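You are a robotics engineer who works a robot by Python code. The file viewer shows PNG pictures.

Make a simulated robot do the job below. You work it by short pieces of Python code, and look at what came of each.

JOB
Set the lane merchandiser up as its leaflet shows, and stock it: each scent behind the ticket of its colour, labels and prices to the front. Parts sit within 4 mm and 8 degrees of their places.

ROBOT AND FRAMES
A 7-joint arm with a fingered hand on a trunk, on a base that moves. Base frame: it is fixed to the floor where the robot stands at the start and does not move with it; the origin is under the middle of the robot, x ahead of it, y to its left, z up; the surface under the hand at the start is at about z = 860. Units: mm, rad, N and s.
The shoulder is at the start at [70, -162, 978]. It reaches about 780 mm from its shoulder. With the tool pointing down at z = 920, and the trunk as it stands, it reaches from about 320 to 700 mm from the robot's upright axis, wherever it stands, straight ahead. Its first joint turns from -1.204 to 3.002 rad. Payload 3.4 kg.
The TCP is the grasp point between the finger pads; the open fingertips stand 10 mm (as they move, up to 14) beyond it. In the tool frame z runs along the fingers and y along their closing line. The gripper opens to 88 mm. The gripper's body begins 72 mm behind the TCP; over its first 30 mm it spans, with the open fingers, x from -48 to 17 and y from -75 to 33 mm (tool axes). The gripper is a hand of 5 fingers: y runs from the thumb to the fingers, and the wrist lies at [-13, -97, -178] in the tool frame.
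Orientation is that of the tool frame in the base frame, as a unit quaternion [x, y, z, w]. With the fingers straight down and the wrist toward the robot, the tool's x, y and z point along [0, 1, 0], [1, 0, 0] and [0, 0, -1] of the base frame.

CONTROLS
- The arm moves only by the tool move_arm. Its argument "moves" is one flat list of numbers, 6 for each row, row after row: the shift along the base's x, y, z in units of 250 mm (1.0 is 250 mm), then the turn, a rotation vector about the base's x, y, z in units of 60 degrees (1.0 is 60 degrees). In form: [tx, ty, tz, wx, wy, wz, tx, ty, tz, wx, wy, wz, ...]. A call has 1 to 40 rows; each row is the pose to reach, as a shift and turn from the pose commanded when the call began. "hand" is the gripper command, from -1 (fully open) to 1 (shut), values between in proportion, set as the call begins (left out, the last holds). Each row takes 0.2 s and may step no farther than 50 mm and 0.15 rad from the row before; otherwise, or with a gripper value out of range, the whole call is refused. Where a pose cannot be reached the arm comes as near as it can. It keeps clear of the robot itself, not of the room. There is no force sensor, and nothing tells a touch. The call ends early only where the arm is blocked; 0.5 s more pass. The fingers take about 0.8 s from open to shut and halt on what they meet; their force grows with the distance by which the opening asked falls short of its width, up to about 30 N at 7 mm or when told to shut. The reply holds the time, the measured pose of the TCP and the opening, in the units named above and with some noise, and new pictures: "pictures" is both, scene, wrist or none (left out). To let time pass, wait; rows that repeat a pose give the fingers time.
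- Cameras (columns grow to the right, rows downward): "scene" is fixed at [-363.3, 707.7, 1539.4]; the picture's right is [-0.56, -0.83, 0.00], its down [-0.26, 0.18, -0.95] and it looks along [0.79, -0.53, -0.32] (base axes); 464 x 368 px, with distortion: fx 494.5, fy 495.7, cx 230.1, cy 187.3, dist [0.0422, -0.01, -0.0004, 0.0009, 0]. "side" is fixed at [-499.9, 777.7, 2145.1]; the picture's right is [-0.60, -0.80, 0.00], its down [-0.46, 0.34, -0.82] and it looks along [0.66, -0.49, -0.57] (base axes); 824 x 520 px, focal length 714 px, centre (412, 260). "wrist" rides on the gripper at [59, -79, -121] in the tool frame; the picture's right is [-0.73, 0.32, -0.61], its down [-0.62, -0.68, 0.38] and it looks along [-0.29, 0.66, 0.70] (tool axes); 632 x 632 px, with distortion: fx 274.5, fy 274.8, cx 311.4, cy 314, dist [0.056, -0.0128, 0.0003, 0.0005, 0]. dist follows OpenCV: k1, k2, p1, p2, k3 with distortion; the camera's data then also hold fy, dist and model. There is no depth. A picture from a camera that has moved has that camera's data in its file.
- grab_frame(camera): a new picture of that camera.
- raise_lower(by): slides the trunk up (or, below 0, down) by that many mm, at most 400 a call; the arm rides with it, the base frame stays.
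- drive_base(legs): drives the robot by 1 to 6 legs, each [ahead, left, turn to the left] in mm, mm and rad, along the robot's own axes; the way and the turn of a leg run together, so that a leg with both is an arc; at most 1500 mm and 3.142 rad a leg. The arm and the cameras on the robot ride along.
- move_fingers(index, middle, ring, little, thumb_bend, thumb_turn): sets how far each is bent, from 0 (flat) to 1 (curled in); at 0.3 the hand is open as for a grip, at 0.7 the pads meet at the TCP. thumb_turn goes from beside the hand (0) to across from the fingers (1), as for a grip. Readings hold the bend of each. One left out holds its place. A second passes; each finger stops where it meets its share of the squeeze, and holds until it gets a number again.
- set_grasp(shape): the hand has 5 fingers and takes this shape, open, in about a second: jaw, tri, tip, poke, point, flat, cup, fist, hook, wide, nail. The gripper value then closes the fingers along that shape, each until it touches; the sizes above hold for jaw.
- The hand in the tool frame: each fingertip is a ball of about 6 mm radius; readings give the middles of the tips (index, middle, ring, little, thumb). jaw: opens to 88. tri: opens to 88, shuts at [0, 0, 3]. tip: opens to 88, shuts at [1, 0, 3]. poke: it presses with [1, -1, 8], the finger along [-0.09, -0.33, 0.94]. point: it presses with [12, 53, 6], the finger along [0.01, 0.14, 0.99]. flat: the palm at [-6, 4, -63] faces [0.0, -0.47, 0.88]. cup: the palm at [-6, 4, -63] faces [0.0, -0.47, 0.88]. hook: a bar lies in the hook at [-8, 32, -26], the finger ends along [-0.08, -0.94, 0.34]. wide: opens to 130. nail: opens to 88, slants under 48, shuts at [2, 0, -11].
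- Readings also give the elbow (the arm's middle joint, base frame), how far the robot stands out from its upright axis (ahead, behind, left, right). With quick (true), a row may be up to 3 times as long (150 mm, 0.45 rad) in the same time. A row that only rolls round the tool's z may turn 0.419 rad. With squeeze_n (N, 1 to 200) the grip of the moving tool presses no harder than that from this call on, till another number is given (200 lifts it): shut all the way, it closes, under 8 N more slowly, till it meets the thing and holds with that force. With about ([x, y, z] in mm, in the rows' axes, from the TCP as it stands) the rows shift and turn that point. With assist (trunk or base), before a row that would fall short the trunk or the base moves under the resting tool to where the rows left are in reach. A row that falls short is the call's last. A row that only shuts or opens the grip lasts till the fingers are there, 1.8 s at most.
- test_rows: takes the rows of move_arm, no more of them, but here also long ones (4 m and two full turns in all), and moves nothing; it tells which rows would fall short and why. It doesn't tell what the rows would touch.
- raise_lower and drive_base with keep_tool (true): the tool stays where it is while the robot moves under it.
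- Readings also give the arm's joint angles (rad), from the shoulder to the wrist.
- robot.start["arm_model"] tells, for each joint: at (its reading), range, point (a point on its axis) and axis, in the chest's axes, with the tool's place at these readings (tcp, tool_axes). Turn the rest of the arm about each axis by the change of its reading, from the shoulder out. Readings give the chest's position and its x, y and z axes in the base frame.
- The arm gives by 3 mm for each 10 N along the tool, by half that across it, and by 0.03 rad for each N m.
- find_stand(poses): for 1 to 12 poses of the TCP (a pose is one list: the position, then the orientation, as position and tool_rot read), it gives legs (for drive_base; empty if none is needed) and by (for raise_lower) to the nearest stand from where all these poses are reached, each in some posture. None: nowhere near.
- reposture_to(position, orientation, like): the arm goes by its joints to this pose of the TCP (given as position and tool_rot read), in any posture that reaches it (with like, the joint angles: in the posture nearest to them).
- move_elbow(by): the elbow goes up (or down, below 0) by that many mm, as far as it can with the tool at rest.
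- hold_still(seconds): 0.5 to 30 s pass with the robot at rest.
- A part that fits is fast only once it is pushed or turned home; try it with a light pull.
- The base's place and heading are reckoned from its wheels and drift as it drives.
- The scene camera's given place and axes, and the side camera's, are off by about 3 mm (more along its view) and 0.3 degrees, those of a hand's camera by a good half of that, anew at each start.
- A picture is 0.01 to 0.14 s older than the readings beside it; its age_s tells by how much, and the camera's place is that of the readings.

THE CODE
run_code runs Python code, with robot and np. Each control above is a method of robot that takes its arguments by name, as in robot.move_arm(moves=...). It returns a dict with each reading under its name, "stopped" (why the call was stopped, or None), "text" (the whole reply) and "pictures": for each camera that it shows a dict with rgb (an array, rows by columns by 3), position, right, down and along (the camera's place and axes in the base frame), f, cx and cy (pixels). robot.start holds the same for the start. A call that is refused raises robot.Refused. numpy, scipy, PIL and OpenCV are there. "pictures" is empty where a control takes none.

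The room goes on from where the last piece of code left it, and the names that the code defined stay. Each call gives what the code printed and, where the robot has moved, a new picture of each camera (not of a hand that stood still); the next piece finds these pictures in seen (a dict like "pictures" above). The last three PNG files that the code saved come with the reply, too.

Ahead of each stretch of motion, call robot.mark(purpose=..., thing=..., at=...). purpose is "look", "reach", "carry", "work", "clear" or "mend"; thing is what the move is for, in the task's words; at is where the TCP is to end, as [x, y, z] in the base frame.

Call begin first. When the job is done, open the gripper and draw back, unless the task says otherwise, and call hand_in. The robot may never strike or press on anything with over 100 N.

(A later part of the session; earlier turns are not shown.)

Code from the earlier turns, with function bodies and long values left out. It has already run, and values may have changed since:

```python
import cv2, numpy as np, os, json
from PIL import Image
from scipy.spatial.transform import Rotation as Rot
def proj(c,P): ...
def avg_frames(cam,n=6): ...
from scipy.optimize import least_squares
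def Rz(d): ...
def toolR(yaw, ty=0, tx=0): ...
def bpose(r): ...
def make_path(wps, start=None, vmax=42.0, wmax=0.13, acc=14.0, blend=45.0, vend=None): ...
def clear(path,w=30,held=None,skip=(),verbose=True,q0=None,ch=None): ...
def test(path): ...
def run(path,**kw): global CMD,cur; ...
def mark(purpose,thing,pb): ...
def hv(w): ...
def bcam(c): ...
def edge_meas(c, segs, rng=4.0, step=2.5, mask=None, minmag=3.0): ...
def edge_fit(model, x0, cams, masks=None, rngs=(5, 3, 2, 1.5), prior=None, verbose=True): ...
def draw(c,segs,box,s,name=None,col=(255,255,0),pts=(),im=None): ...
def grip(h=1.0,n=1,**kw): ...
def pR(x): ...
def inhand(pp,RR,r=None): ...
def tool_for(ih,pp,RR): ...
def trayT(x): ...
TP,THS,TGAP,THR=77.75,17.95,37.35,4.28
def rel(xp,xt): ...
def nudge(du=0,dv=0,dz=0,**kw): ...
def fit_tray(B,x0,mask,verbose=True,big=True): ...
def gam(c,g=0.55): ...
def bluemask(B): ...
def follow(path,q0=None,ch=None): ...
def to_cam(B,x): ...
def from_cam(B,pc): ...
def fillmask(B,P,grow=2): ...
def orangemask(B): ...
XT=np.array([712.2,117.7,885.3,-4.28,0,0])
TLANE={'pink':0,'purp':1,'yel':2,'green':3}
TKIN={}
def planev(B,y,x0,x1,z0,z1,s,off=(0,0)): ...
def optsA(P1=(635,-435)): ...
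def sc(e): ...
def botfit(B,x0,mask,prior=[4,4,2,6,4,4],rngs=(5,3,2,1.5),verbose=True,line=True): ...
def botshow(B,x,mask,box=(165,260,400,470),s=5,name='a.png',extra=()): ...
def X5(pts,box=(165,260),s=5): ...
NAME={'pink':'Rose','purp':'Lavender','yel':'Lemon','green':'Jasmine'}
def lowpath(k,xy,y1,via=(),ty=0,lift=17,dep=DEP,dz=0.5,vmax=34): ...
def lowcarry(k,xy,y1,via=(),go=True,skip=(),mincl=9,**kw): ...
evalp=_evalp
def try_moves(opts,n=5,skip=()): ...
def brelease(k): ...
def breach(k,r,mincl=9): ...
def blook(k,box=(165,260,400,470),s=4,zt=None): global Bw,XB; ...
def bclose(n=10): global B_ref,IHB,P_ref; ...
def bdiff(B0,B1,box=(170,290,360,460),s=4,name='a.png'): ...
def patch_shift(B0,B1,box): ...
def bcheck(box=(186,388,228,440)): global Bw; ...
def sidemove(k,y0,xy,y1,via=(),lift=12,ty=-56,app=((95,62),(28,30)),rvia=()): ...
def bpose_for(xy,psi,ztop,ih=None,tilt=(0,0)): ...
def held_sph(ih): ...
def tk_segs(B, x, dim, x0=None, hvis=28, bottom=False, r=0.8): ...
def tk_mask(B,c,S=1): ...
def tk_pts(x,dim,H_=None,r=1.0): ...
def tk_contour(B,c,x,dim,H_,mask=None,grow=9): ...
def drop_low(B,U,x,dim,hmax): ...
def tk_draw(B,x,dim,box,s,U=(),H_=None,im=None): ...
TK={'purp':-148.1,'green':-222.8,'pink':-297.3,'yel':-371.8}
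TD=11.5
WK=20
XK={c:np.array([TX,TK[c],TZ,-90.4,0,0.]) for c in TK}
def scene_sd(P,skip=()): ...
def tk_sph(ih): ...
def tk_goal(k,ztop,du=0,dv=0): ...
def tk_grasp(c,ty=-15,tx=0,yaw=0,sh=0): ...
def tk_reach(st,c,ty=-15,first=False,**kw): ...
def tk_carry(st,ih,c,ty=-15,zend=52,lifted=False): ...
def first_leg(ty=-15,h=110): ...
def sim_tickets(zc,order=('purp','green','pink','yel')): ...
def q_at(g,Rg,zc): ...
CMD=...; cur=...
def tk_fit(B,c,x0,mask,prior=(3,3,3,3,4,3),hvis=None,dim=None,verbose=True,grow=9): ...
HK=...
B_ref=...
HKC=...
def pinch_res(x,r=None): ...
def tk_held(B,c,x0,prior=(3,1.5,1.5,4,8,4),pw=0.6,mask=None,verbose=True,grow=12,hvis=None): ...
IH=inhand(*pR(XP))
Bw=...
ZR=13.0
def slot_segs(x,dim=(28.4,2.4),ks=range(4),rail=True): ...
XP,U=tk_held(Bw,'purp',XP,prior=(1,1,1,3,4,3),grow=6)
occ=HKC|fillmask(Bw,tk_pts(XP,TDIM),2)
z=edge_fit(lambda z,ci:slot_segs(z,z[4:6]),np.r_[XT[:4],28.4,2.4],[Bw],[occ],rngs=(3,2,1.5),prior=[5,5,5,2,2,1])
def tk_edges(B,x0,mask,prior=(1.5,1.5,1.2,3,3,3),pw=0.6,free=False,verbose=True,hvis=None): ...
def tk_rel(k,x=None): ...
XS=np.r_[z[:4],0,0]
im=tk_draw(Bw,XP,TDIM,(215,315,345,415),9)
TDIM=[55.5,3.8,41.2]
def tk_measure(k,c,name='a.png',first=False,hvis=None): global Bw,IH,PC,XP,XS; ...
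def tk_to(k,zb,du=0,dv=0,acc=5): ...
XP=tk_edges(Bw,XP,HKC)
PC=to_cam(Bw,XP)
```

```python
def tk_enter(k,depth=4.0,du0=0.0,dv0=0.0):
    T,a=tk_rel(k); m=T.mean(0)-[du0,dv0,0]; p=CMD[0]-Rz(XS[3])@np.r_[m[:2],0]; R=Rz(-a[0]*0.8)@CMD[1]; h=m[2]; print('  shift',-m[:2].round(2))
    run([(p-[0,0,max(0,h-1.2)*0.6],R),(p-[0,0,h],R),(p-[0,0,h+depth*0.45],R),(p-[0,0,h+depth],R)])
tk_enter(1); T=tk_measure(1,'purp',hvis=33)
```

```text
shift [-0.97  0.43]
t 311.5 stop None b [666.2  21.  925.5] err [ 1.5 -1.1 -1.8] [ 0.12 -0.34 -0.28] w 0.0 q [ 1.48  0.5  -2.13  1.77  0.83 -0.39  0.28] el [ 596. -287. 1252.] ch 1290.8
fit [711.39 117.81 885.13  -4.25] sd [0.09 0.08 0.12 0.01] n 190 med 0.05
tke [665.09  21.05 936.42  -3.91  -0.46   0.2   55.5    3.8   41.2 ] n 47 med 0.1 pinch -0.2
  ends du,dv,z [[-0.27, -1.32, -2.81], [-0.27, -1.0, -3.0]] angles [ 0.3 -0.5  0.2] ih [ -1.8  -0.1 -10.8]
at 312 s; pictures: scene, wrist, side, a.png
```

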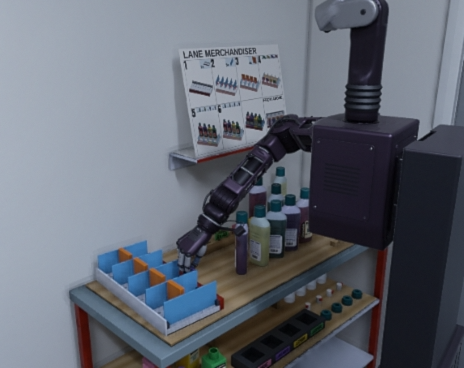

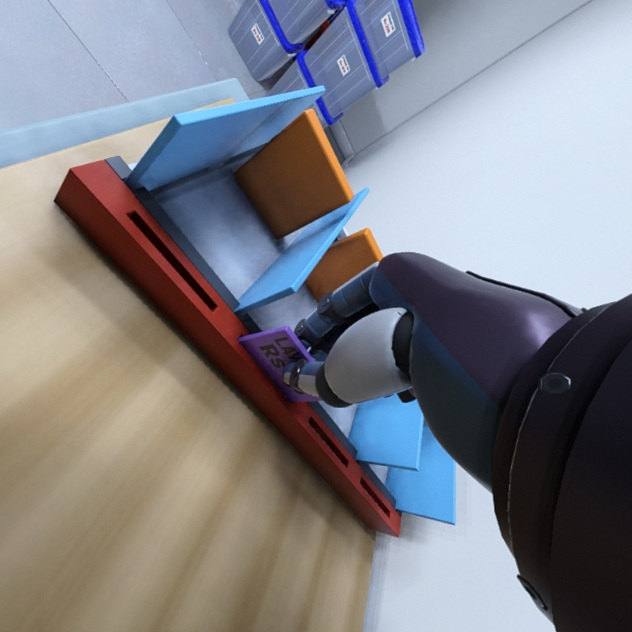

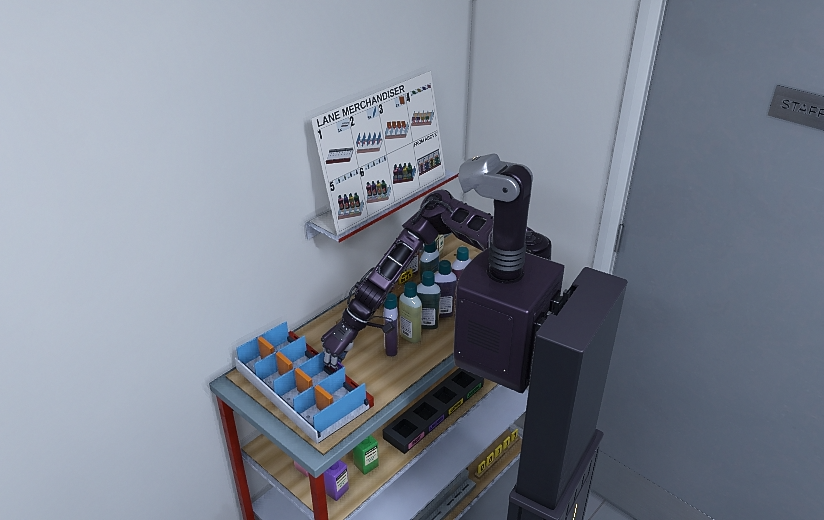

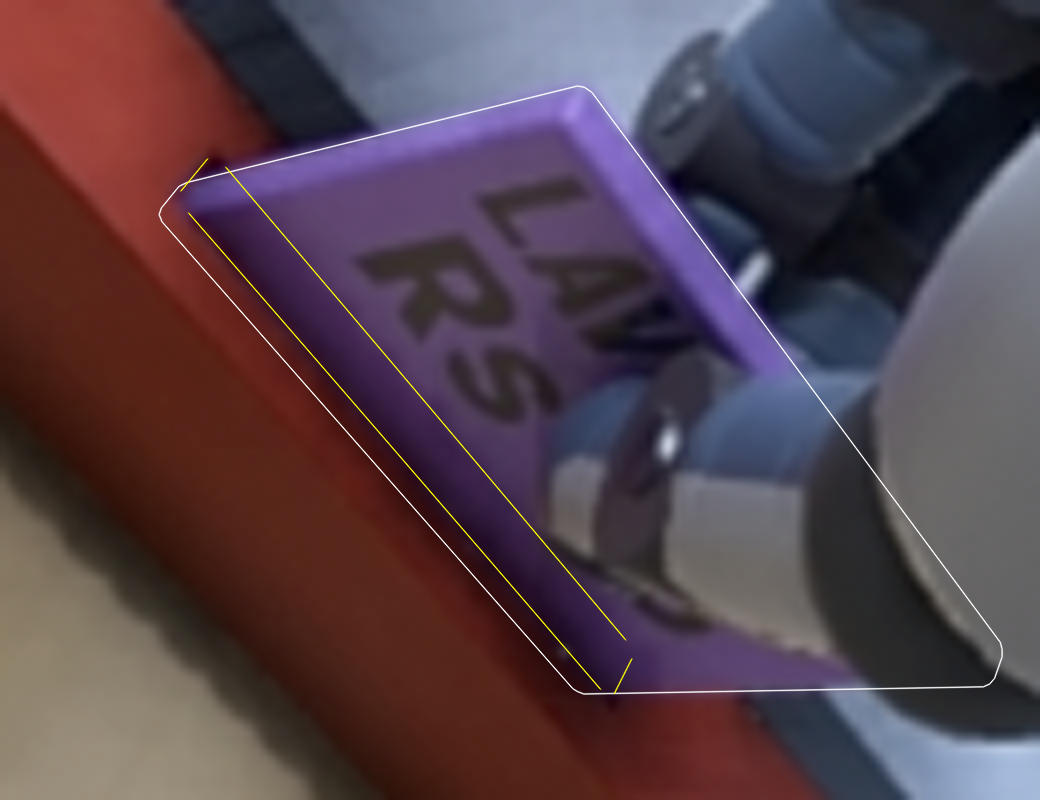

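```python
B_in=Bw
mark('work','Lavender ticket',CMD[0]-[0,0,9]); nudge(dv=0.4,dz=-10.5,acc=3); print(cur['fingertips'])
T=tk_measure(1,'purp',hvis=25); print(patch_shift(B_in,Bw,(255,330,292,365)))
```

```text
t 312.5 stop None b [664.7  22.7 918.1] err [-0.1  0.1  1.3] [ 0.12 -0.34 -0.28] w 0.0 q [ 1.45  0.5  -2.13  1.75  0.81 -0.38  0.28] el [ 596. -285. 1240.] ch 1290.9
[[7.0, 5.7, 2.4], [-7.6, 5.2, 3.7], [-21.1, -4.3, -55.3], [-30.7, -4.3, -58.5], [0.1, -6.7, 3.3]]
fit [710.65 118.11 886.69  -4.19] sd [0.09 0.1  0.15 0.01] n 195 med 0.07
tke [663.9   22.44 929.3   -4.27  -1.    -0.94  55.5    3.8   41.2 ] n 37 med 0.07 pinch 0.16
  ends du,dv,z [[-0.08, -0.42, -12.03], [-0.09, -0.48, -11.12]] angles [-0.1 -1.  -0.9] ih [ -2.1  -0.3 -11. ]
[0.5  0.83 0.85]
at 313 s; pictures: scene, wrist, side, a.png
```

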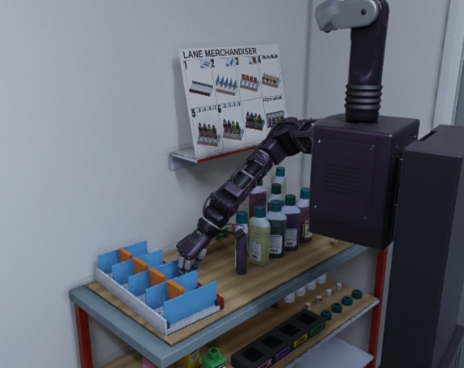

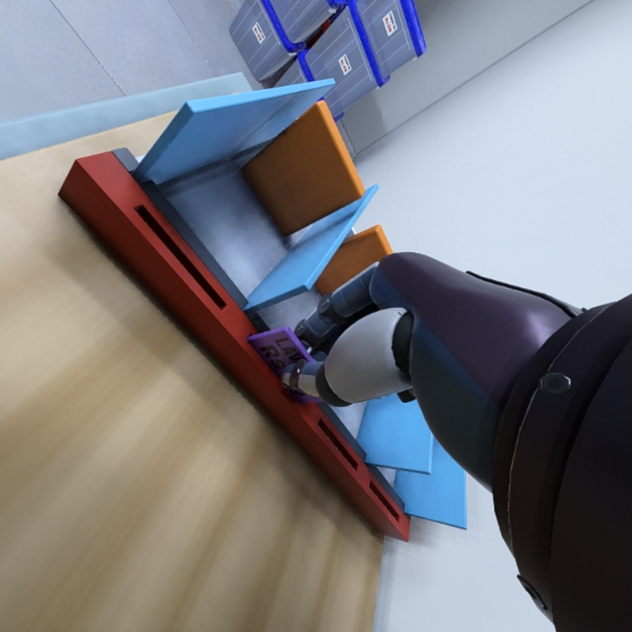

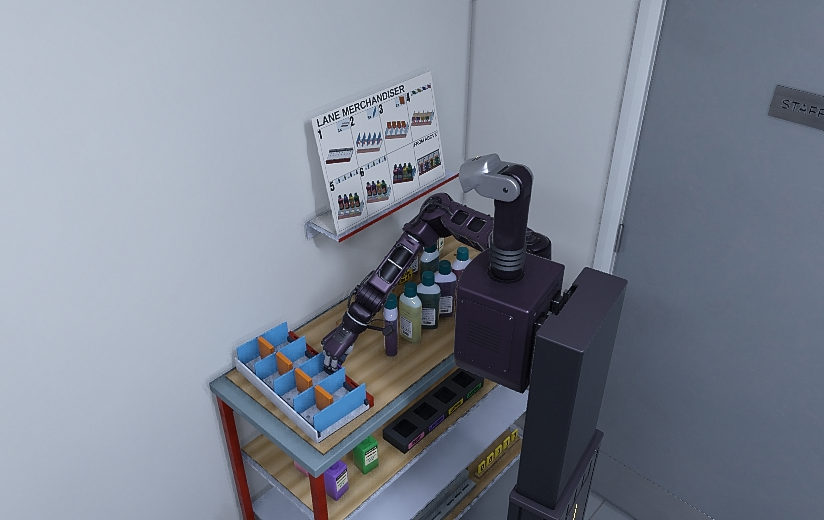

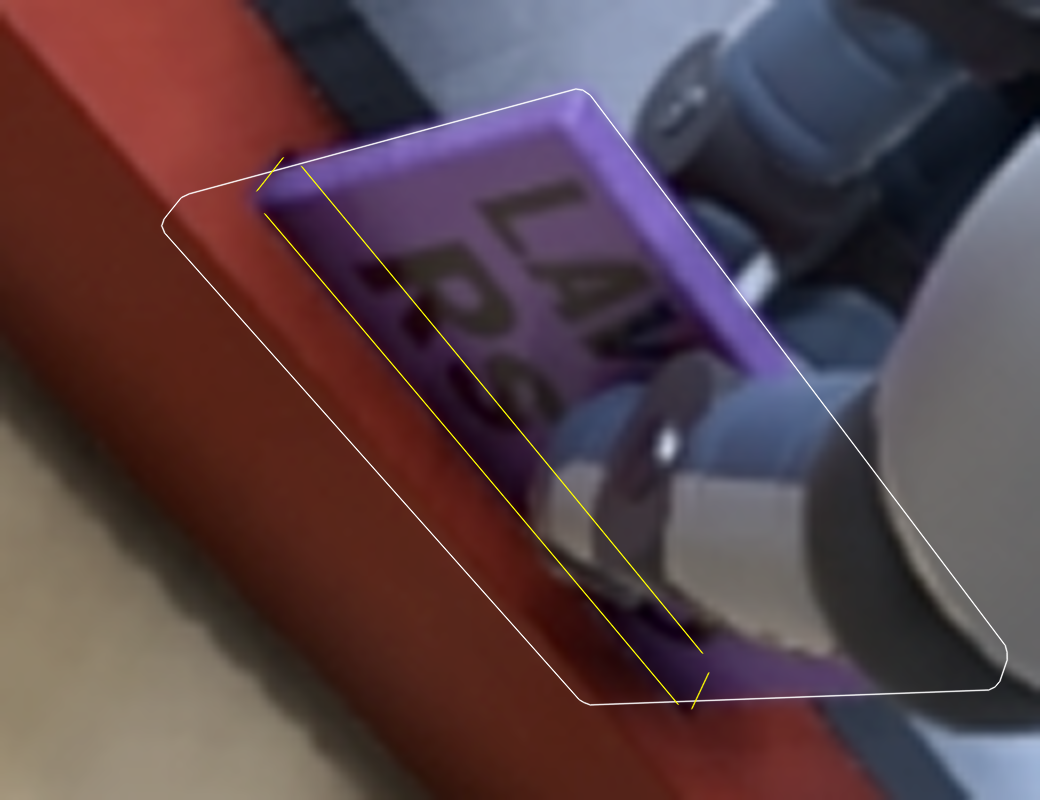

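```python
TNAME={c:NAME[c]+' ticket' for c in TK}
XT[:4]=[711.3,117.9,886.0,-4.22]
def tk_pick(c,prev,ty,off=(-0.9,-0.3,0.5),mincl=7,**kw):
    global Bw,B_ref,XP,IH
    XKc=XK[c].copy(); r=tk_reach(CMD,c,ty,**kw); r=[(p+np.array(off)*min(1,(i+1)/len(r)*1.3),R) for i,(p,R) in enumerate(r)]
    e=evalp(r[2:],WK,None,('top','t'+c,'bar'),follow(r[:2])[-1][0]); print(e); clear(r,WK,None,('top','t'+c))
    if not(e['cl']>=mincl and e['m']>0.12 and test(r)): return False
    mark('clear',TNAME[prev],CMD[0]+[0,0,25]); grip(hv(WK))
    mark('reach',TNAME[c],r[-1][0]); run(r)
    Bw=bcam(avg_frames('wrist',4)); x=tk_edges(Bw,XKc,HK,prior=(2,2,.7,1,1,.5),pw=0,hvis=26); p,R=bpose(cur); d=R.T@(x[:3]-[0,0,TD]-p)-[0,0,3]; print('in tool',d.round(1)); XK[c]=x
    Image.fromarray(tk_draw(Bw,x,TDIM,(225,285,365,435),5,(),29)).save('a.png'); return d
XK['green']=np.array([798.5,-222.6,927.5,-90.4,0,0]); XK['pink'][0]=798.3; XK['yel'][0]=798.0
d=tk_pick('green','purp',-20)
```

```text
{'cl': 10, 'k': 'tpurp', 'm': np.float64(0.15), 'dq': np.float64(0.13), 'q2': np.float64(0.77), 'n': 17, 'qe': array([ 1.29,  0.75, -1.85,  1.53,  0.56, -1.16,  1.29])}
rows 19 clear: hand-tpurp 7@0, hand-div1 8@0, hand-bar 10@18, hand-rail 13@0, hand-div2 16@3, hand-purp2 24@18
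  min margin 0.15, max dq 0.13 q end [ 1.29  0.75 -1.85  1.53  0.56 -1.16  1.29] elbow [ 562. -357. 1215.]
  test: every row is in reach
t 314.0 stop None b [664.9  22.4 917.3] err [ 0.1 -0.2  0.5] [ 0.12 -0.34 -0.28] w 19.4 q [ 1.45  0.49 -2.13  1.75  0.81 -0.38  0.28] el [ 596. -287. 1244.] ch 1290.8
  tips [[7.1, 15.8, 2.4], [-7.8, 16.5, 4.2], [-21.3, -4.2, -48.0], [-31.6, -5.8, -54.2], [0.2, -17.8, 2.8]] [0.61, 0.6, 0.96, 0.97, 0.62, 1.0]
t 318.3 stop None b [ 798.4 -222.   918.6] err [ 0.3 -0.1 -0.7] [ 0.03 -0.13 -0.21] w 19.4 q [ 1.23  0.75 -1.76  1.53  0.53 -1.19  1.25] el [ 559. -359. 1205.] ch 1292.0
tke [ 799.42 -223.3   927.65  -90.33    0.04    0.01   55.5     3.8    41.2 ] n 18 med 0.03 pinch -1.43
in tool [-0.4  1.  -0.2]
at 318 s; pictures: scene, wrist, side, a.png
```

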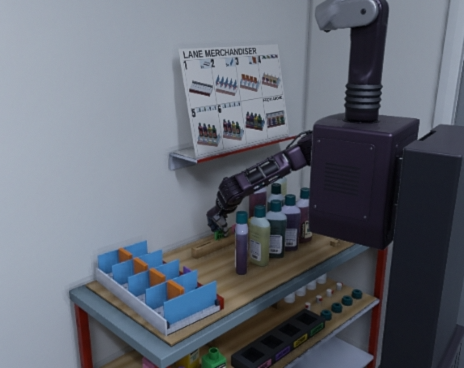

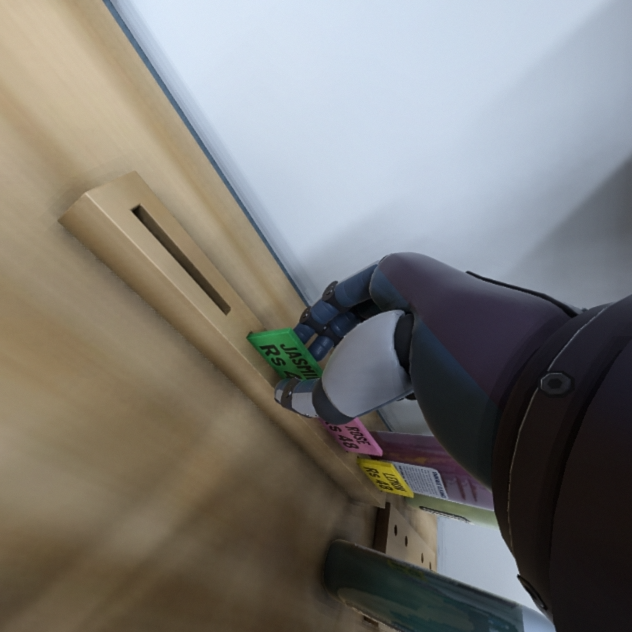

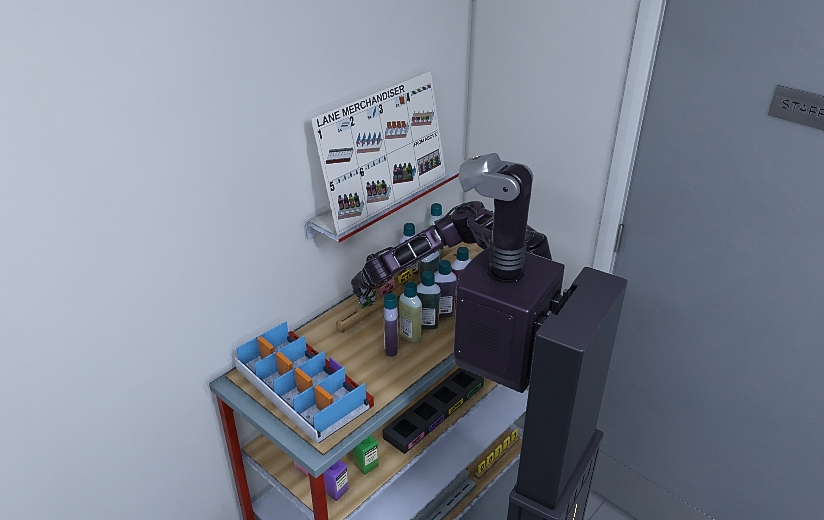

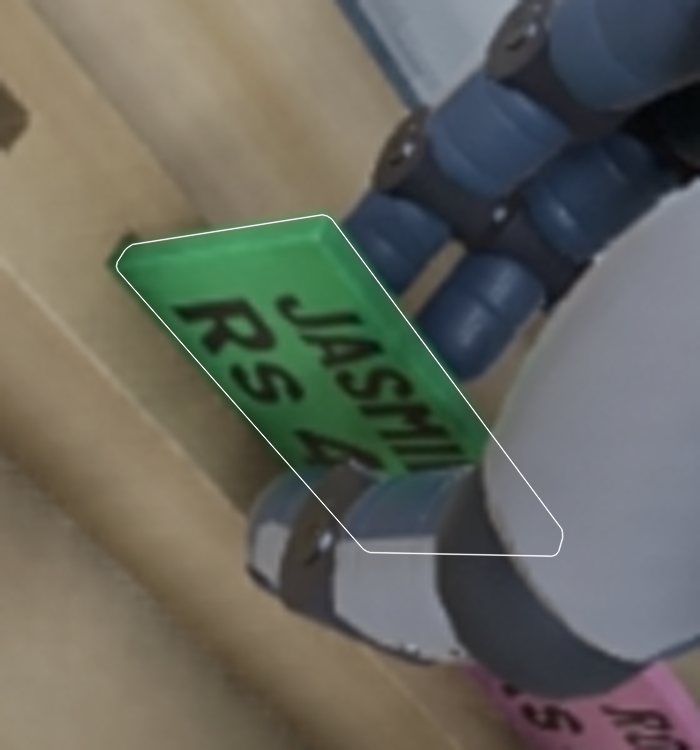

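```python
def tk_close(c):
    global B_ref,IH,PC
    grip(1.0,squeeze_n=8); B_ref=bcam(avg_frames('wrist',3)); p,R=bpose(cur); x=XK[c].copy(); x[0]=p[0]-0.6; x[3]-=4.5; x[4]=0; x[5]=0
    IH=inhand(*pR(x)); PC=to_cam(B_ref,x); print(IH[0].round(1))
tk_close('green')
c='green'; ty=-20; s,Rs=tool_for(IH,*tk_goal(3,13+TDIM[2]+8.5)); out=[]; p=CMD[0]; P0=[(p+[0,0,dz],CMD[1]) for dz in(3,10)]
for t2 in(-12,-8,-4):
  for x2,x3,yw2 in((765,775,55),(760,762,48),(750,755,55),(765,785,50)):
   for y3,z3 in((-24,944),(-28,938)):
     cc=P0+make_path([(np.r_[p[:2],970],CMD[1],14),(np.array([783,-112,972.]),toolR(12,(ty+t2)/2),50),(np.array([x2,-48,960.]),toolR(yw2,t2),35),(np.array([x3,y3,z3]),toolR(85,t2-3),25),(s+[-4,-24,0],Rs,14),(s,Rs)],start=P0[-1],acc=11,vend=(16,10))
     e=evalp(cc[4:],5,tk_sph(IH),('top','tgreen','rail'),follow(cc[:4])[-1][0])
     if e: out.append((min((e['cl']+1)/12,(e['m']-0.05)/0.15,(0.62-e['dq'])/0.2),t2,x2,x3,y3,'cl %d %s m %.2f dq %.2f n %d'%(e['cl'],e['k'],e['m'],e['dq'],e['n']),e['qe'],cc))
out.sort(key=lambda x:-x[0])
for x in out[:5]: print('    %.2f'%x[0],*x[1:-1])
clear(out[0][-1][3:],5,tk_sph(IH),('top','tgreen'))
```

```text
t 319.6 stop None b [ 798.9 -223.4  918.7] err [ 0.8 -1.5 -0.6] [ 0.03 -0.13 -0.21] w 1.2 q [ 1.23  0.75 -1.76  1.53  0.53 -1.19  1.25] el [ 559. -359. 1205.] ch 1291.9
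  tips [[7.8, 5.9, 3.2], [-6.5, 4.9, 2.7], [-20.7, -6.4, -48.2], [-30.1, -6.9, -53.2], [0.2, -6.7, 2.1]] [0.7, 0.7, 0.97, 0.97, 0.69, 1.0]
[-3.  -0.6 -8.4]
    0.67 -12 765 775 -24 cl 10 ledge m 0.15 dq 0.43 n 18 [ 1.34  0.39 -1.83  1.06  1.93 -0.49 -1.08]
    0.67 -12 765 775 -28 cl 10 ledge m 0.15 dq 0.45 n 18 [ 1.34  0.39 -1.84  1.06  1.93 -0.48 -1.09]
    0.67 -12 760 762 -24 cl 9 ledge m 0.15 dq 0.46 n 18 [ 1.35  0.39 -1.87  1.06  1.97 -0.47 -1.1 ]
    0.67 -12 765 785 -24 cl 10 ledge m 0.15 dq 0.46 n 17 [ 1.34  0.39 -1.83  1.06  1.92 -0.49 -1.08]
    0.67 -8 765 775 -24 cl 11 ledge m 0.15 dq 0.36 n 18 [ 1.31  0.4  -1.76  1.06  1.85 -0.52 -1.06]
rows 19 clear: held-rail 8@17, arm-ledge 10@18, hand-div3 11@15, held-div4 11@18, held-div3 11@18, hand-ledge 13@16
  min margin 0.14, max dq 0.42 q end [ 1.33  0.39 -1.82  1.06  1.92 -0.49 -1.08] elbow [ 597. -253. 1215.]
at 320 s; pictures: scene, wrist, side
```

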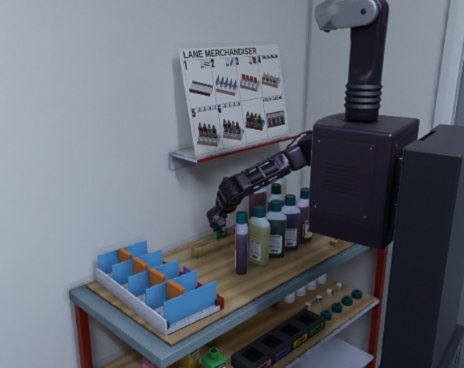

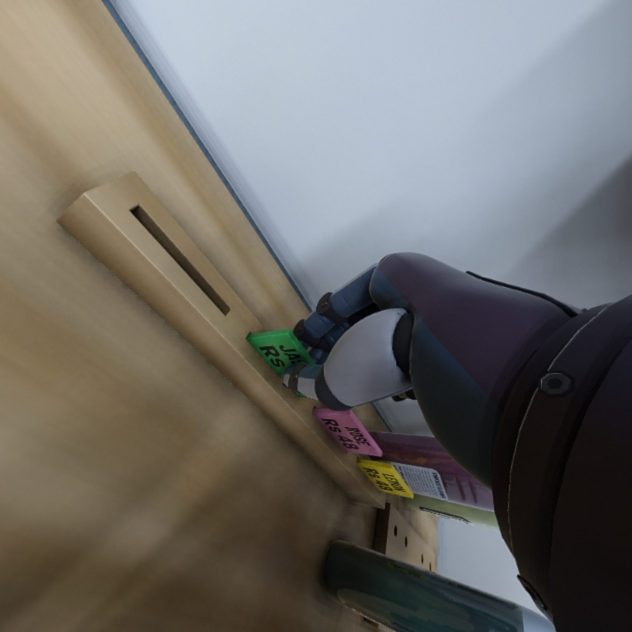

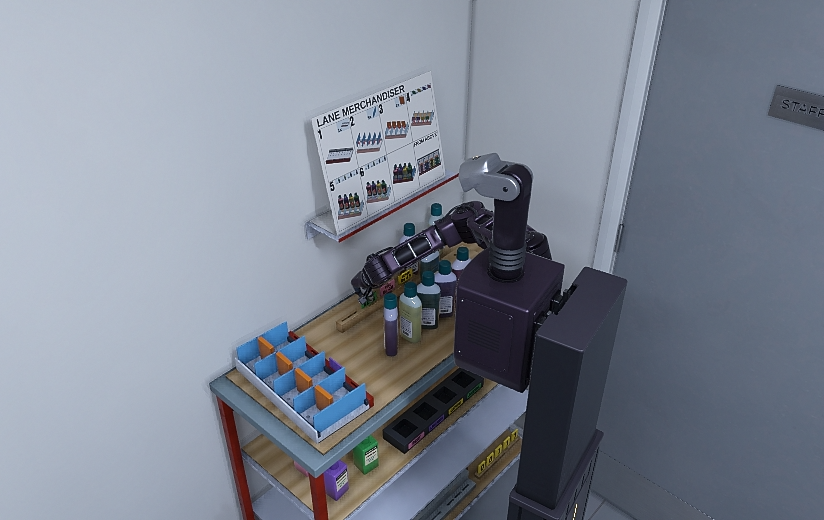

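```python
cc=[x for x in out if x[1:5]==(-8,765,775,-24)][0][-1]; clear(cc[3:],5,tk_sph(IH),('top','tgreen'))
if test(cc):
    mark('carry','Jasmine ticket',cc[-1][0]-[0,0,20]); run(cc); TKIN['green']=1
    XS=np.r_[XT[:4],0,0]; T=tk_measure(3,'green',first=True)
```

```text
rows 19 clear: held-rail 8@17, arm-ledge 11@18, held-div4 11@18, held-div3 11@18, hand-div3 12@15, hand-ledge 12@15
  min margin 0.14, max dq 0.35 q end [ 1.3   0.4  -1.75  1.06  1.84 -0.52 -1.06] elbow [ 595. -255. 1208.]
  test: every row is in reach
t 324.4 stop None b [821.1  10.4 940. ] err [ 0.7 -0.7  0.3] [-0.03  0.07 -0.36] w 1.4 q [ 1.29  0.41 -1.72  1.07  1.8  -0.54 -1.02] el [ 592. -257. 1201.] ch 1291.0
fit [708.89 114.36 890.47  -4.19] sd [0.77 0.45 0.79 0.02] n 165 med 0.04
tke [822.24  10.67 948.75  -3.97  -0.59   0.14  55.5    3.8   41.2 ] n 93 med 0.11 pinch -0.53
  ends du,dv,z [[3.9, 3.44, 4.16], [3.9, 3.65, 4.02]] angles [ 0.2 -0.6  0.1] ih [-4.1  0.3 -7.8]
at 324 s; pictures: scene, wrist, side, a.png
```

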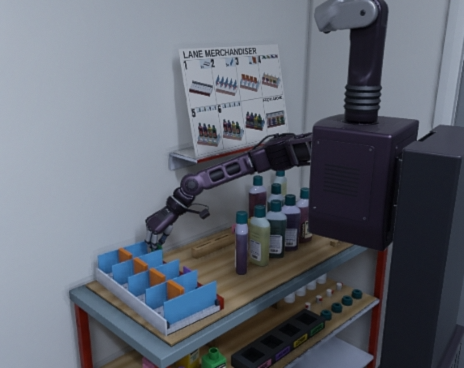

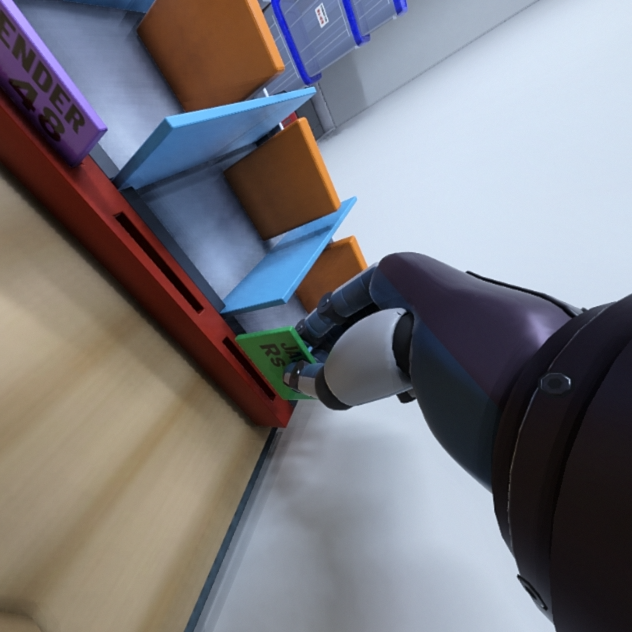

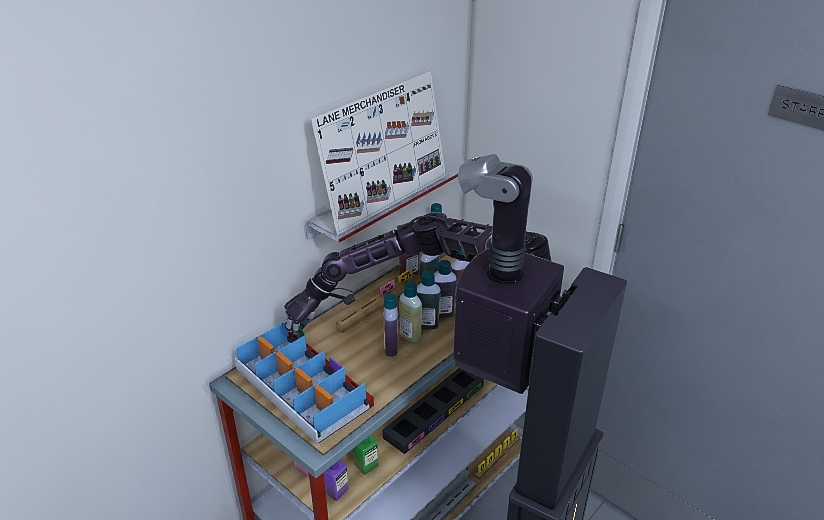

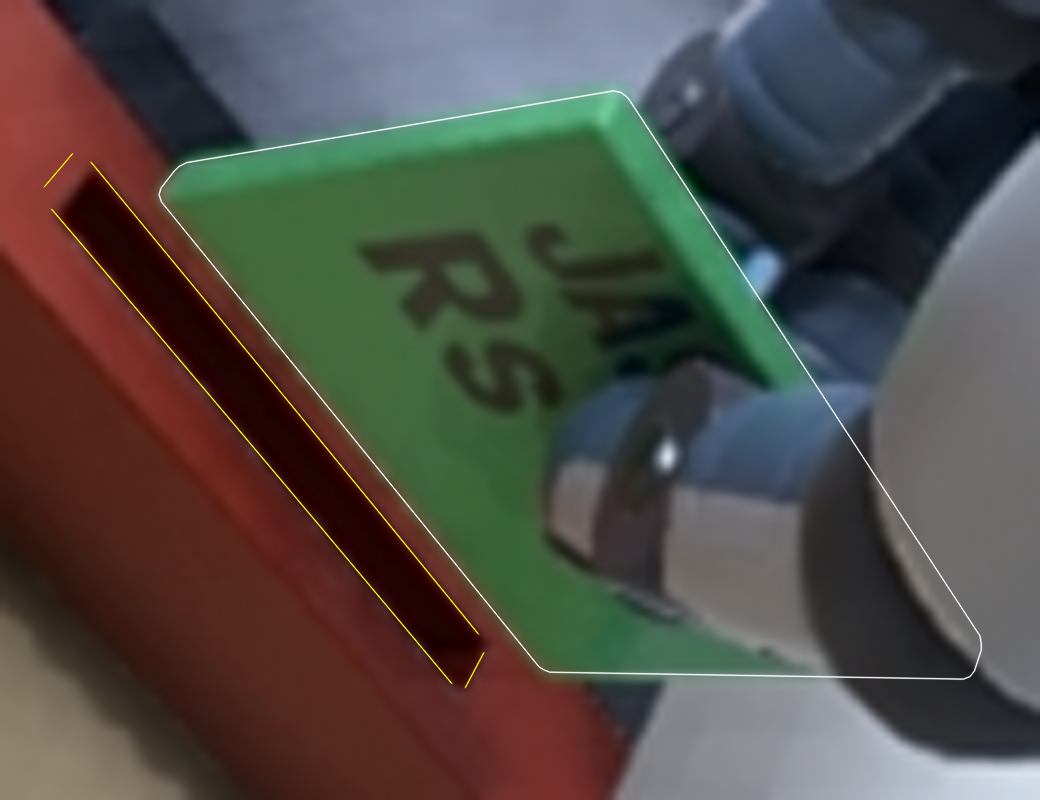

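```python
def slot_fit(B,x0,occ):
    best=None
    for du in(-3,0,3):
        x=np.array(x0[:4],float); x[0]+=du
        x=edge_fit(lambda z,ci:slot_segs(z),x,[B],[occ],rngs=(4,3),prior=[8,8,.05,1],verbose=False); x=edge_fit(lambda z,ci:slot_segs(z),x,[B],[occ],rngs=(3,2,1.5),prior=[8,8,2,1],verbose=False)
        S=[s for s in slot_segs(x) if np.linalg.norm(s[0]-s[1])<6]; M=edge_meas(B,S,1.5,mask=occ,minmag=8); sc_=sum(abs((proj(B,S[k][0]+(S[k][1]-S[k][0])*f)-u)@n)<0.5 for k,f,u,n,w in M)
        if best is None or sc_>best[0]: best=(sc_,x)
    print('slots',best[1].round(2),'ends ok',best[0]); return np.r_[best[1],0,0]
def tk_measure(k,c,name='a.png',first=False,hvis=None,new=True):
    global Bw,XS,XP,PC,IH
    if new: Bw=bcam(avg_frames('wrist',6))
    XP=from_cam(Bw,PC)
    if first: XP,U=tk_held(Bw,c,XP,prior=(1,1,1,3,4,3),grow=6,verbose=False)
    occ=HKC|fillmask(Bw,tk_pts(XP,TDIM),2)
    for c2 in TKIN:
        if c2!=c: pp,RR=tk_goal(TLANE[c2],43); occ=occ|fillmask(Bw,tk_pts(np.r_[pp,XT[3],0,0],TDIM,30),8)
    XS=slot_fit(Bw,XS,occ)
    XP=tk_edges(Bw,XP,HKC,hvis=hvis); PC=to_cam(Bw,XP); IH=inhand(*pR(XP)); T,a=tk_rel(k); print('  ends du,dv,z',T.round(2).tolist(),'angles',a.round(1),'ih',IH[0].round(1))
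    im=tk_draw(Bw,XP,TDIM,(215,315,345,415),6); im=draw(Bw,slot_segs(XS),(215,315,345,415),6,im=im); im2=draw(gam(Bw,.8),slot_segs(XS),(90,190,240,340),4); Image.fromarray(np.hstack([im2,im])).save(name); return T
XS=np.r_[XT[:4],0,0]; T=tk_measure(3,'green',new=False)
```

```text
slots [712.84 116.45 886.73  -4.19] ends ok 7
tke [822.36  10.81 948.6   -4.03  -0.66   0.13  55.5    3.8   41.2 ] n 94 med 0.09 pinch -0.67
  ends du,dv,z [[0.23, 1.2, 7.74], [0.23, 1.35, 7.62]] angles [ 0.2 -0.7  0.1] ih [-4.1  0.4 -7.7]
at 324 s; pictures: a.png
```

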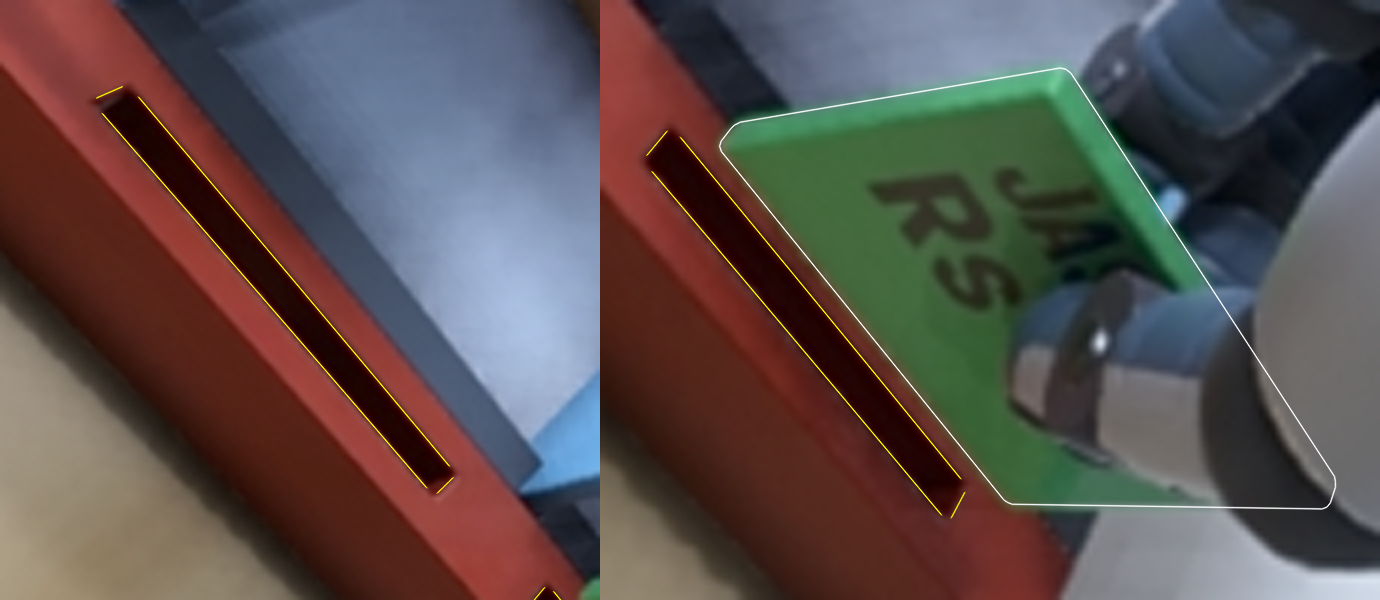

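```python
tk_to(3,1.8); T=tk_measure(3,'green')
```

```text
move [-0.4 -1.6 -5.9]
t 325.5 stop None b [820.8   8.4 933.2] err [ 0.8 -1.  -0.7] [ 0.33 -0.22 -0.24] w 1.4 q [ 1.27  0.41 -1.71  1.07  1.8  -0.52 -1.05] el [ 592. -259. 1196.] ch 1291.0
slots [710.51 116.46 887.21  -4.26] ends ok 6
tke [819.59   8.98 943.35  -4.35   0.37  -0.51  55.5    3.8   41.2 ] n 94 med 0.06 pinch -0.8
  ends du,dv,z [[0.51, 0.33, 1.69], [0.51, 0.24, 2.19]] angles [-0.1  0.4 -0.5] ih [-2.4  0.7 -9.9]
at 325 s; pictures: scene, wrist, side, a.png
```

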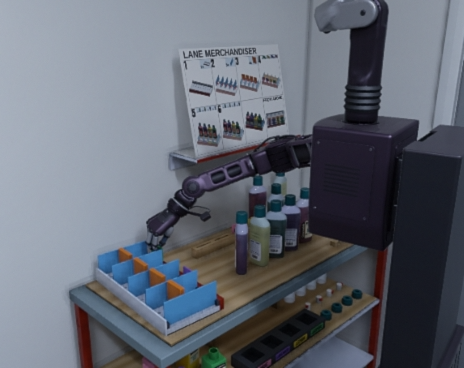

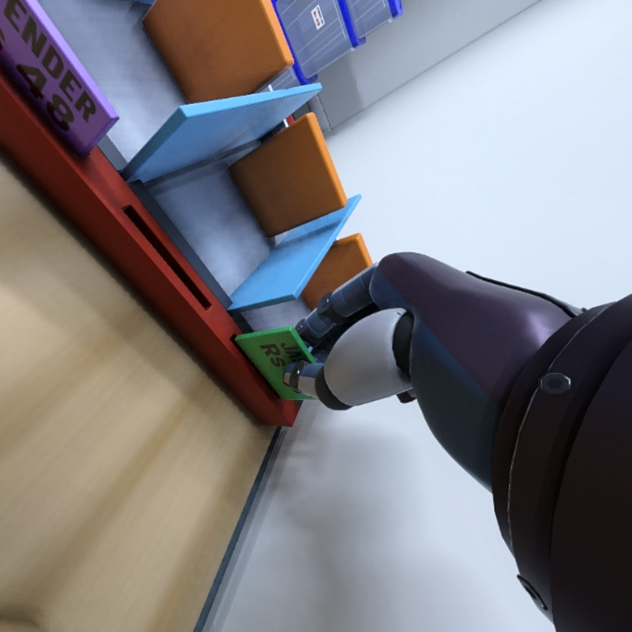

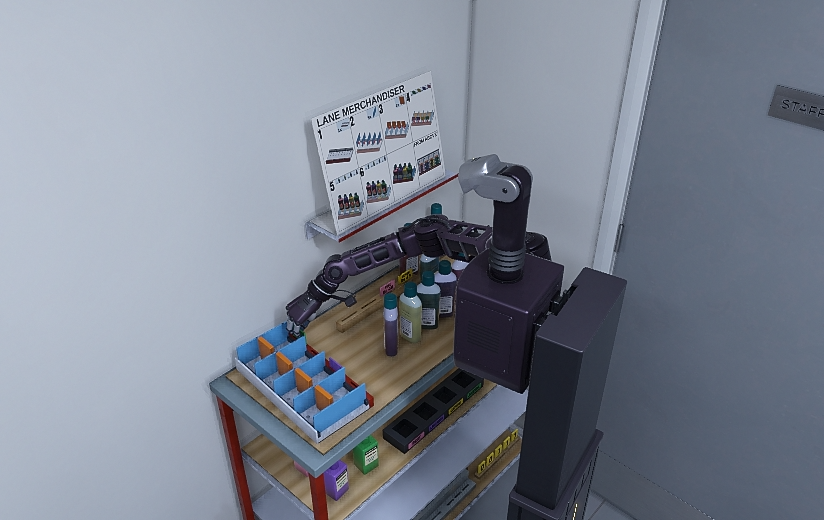

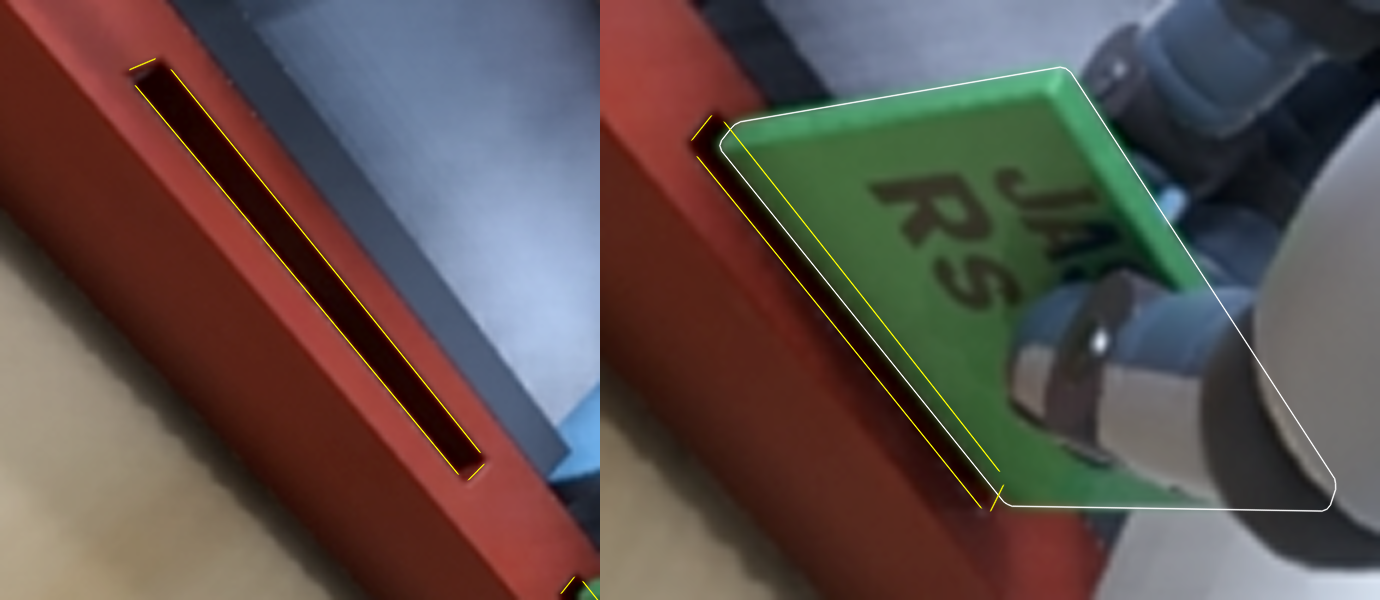

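```python
def tk_insert(k,c,du0=0,dv0=0):
    global B_in
    B0=Bw; tk_enter(k,4.5,du0,dv0); T=tk_measure(k,c,hvis=33); sh=patch_shift(B0,Bw,(255,330,292,365)); print('shift',sh); B_in=Bw
    if T[:,2].max()<-2.2 and np.abs(sh[:2]).max()<1.2:
        z=T[:,2].mean(); mark('work',TNAME[c],CMD[0]-[0,0,11.8+z]); nudge(dz=-(11.8+z+1.8),acc=3); T=tk_measure(k,c,hvis=25); print(patch_shift(B_in,Bw,(255,330,292,365))); return True
tk_insert(3,'green')
```

```text
shift [-0.51 -0.29]
t 326.6 stop None b [819.1   8.9 927.5] err [-0.3 -0.4  0.1] [ 0.19 -0.32 -0.23] w 2.1 q [ 1.26  0.4  -1.73  1.05  1.83 -0.5  -1.08] el [ 590. -255. 1201.] ch 1291.1
slots [710.27 114.22 891.04  -4.3 ] ends ok 2
tke [819.16   8.89 938.93  -3.93  -0.04   1.31  55.5    3.8   41.2 ] n 48 med 0.11 pinch -0.29
  ends du,dv,z [[-1.08, 2.01, -5.66], [-1.1, 2.37, -6.93]] angles [ 0.4 -0.   1.3] ih [ -4.    0.2 -10.7]
shift [1.33 0.5  0.93]
at 327 s; pictures: scene, wrist, side, a.png
```

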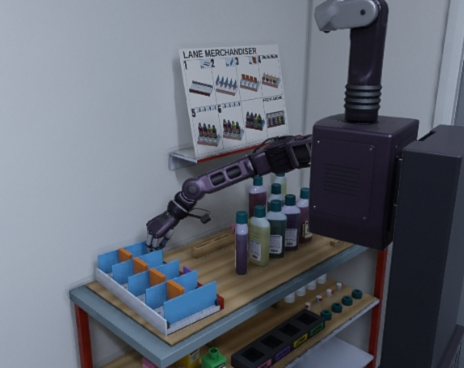

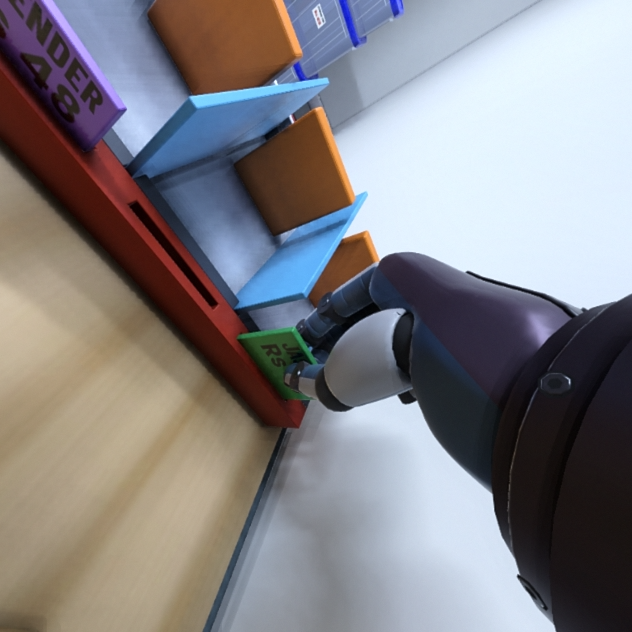

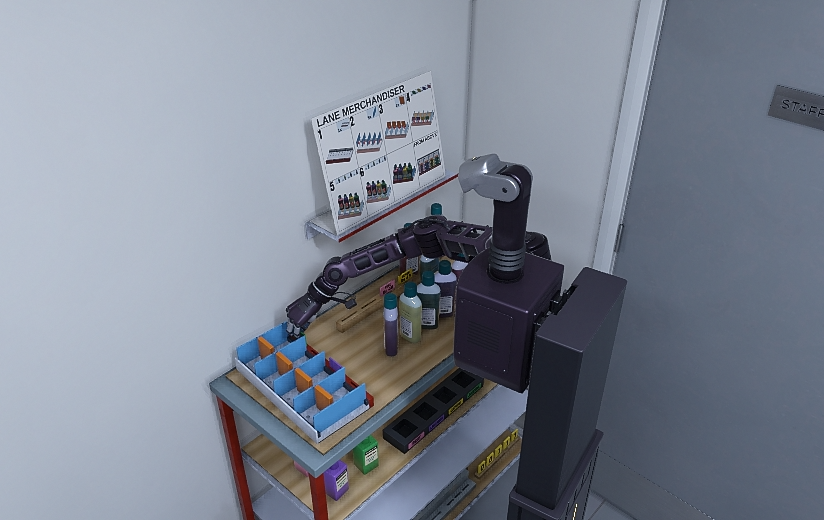

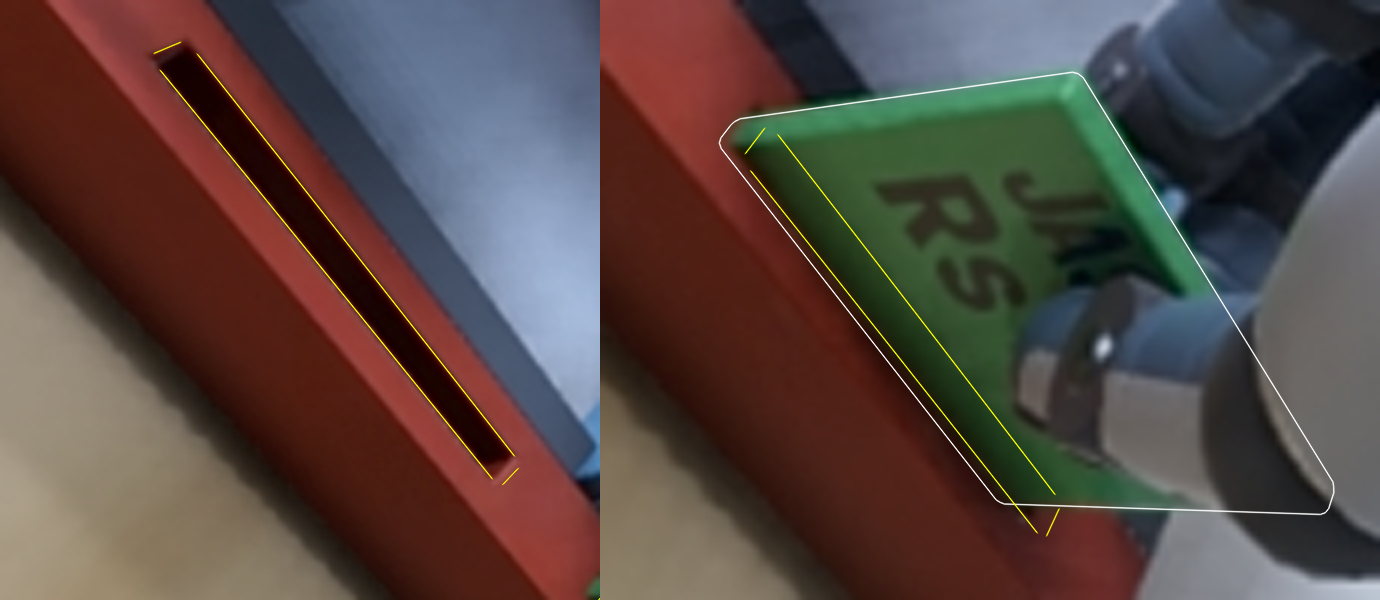

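```python
def slot_fit(B,x0,occ,ks=None):
    best=None; ks=[k for k in range(4) if k not in [TLANE[c] for c in TKDONE]] if ks is None else ks
    for du in(-3,0,3):
      for dz in(-1.5,0,1.5):
        x=np.array(x0[:4],float); x[0]+=du; x[2]=886.5+dz
        x=edge_fit(lambda z,ci:slot_segs(z,ks=ks),x,[B],[occ],rngs=(4,3),prior=[8,8,.02,1],verbose=False); x=edge_fit(lambda z,ci:slot_segs(z,ks=ks),x,[B],[occ],rngs=(2,1.5),prior=[8,8,1,1],verbose=False)
        S=[s for s in slot_segs(x,ks=ks) if np.linalg.norm(s[0]-s[1])<6]; M=edge_meas(B,S,1.5,mask=occ,minmag=8); sc_=sum(np.exp(-(((proj(B,S[k][0]+(S[k][1]-S[k][0])*f)-u)@n)/0.5)**2) for k,f,u,n,w in M)-0.3*abs(x[2]-886.5)
        if best is None or sc_>best[0]: best=(sc_,x)
    print('slots',best[1].round(2),'ends ok',round(best[0],1)); return np.r_[best[1],0,0]
TKDONE=['purp']; XS=np.r_[XT[:4],0,0]; T=tk_measure(3,'green',new=False,hvis=33,name='b.png')
im=cv2.resize(gam(Bw,.6)['rgb'][315:415,220:320],None,fx=12,fy=12,interpolation=cv2.INTER_CUBIC); Image.fromarray(im).save('a.png')
```

```text
slots [710.27 114.04 891.27  -4.29] ends ok 0.7
tke [819.01   8.75 939.09  -3.77  -0.05   1.4   55.5    3.8   41.2 ] n 48 med 0.1 pinch -0.14
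  ends du,dv,z [[-1.31, 1.94, -5.69], [-1.33, 2.44, -7.05]] angles [ 0.5 -0.   1.4] ih [ -3.9   0.1 -10.9]
at 327 s; pictures: b.png, a.png
```

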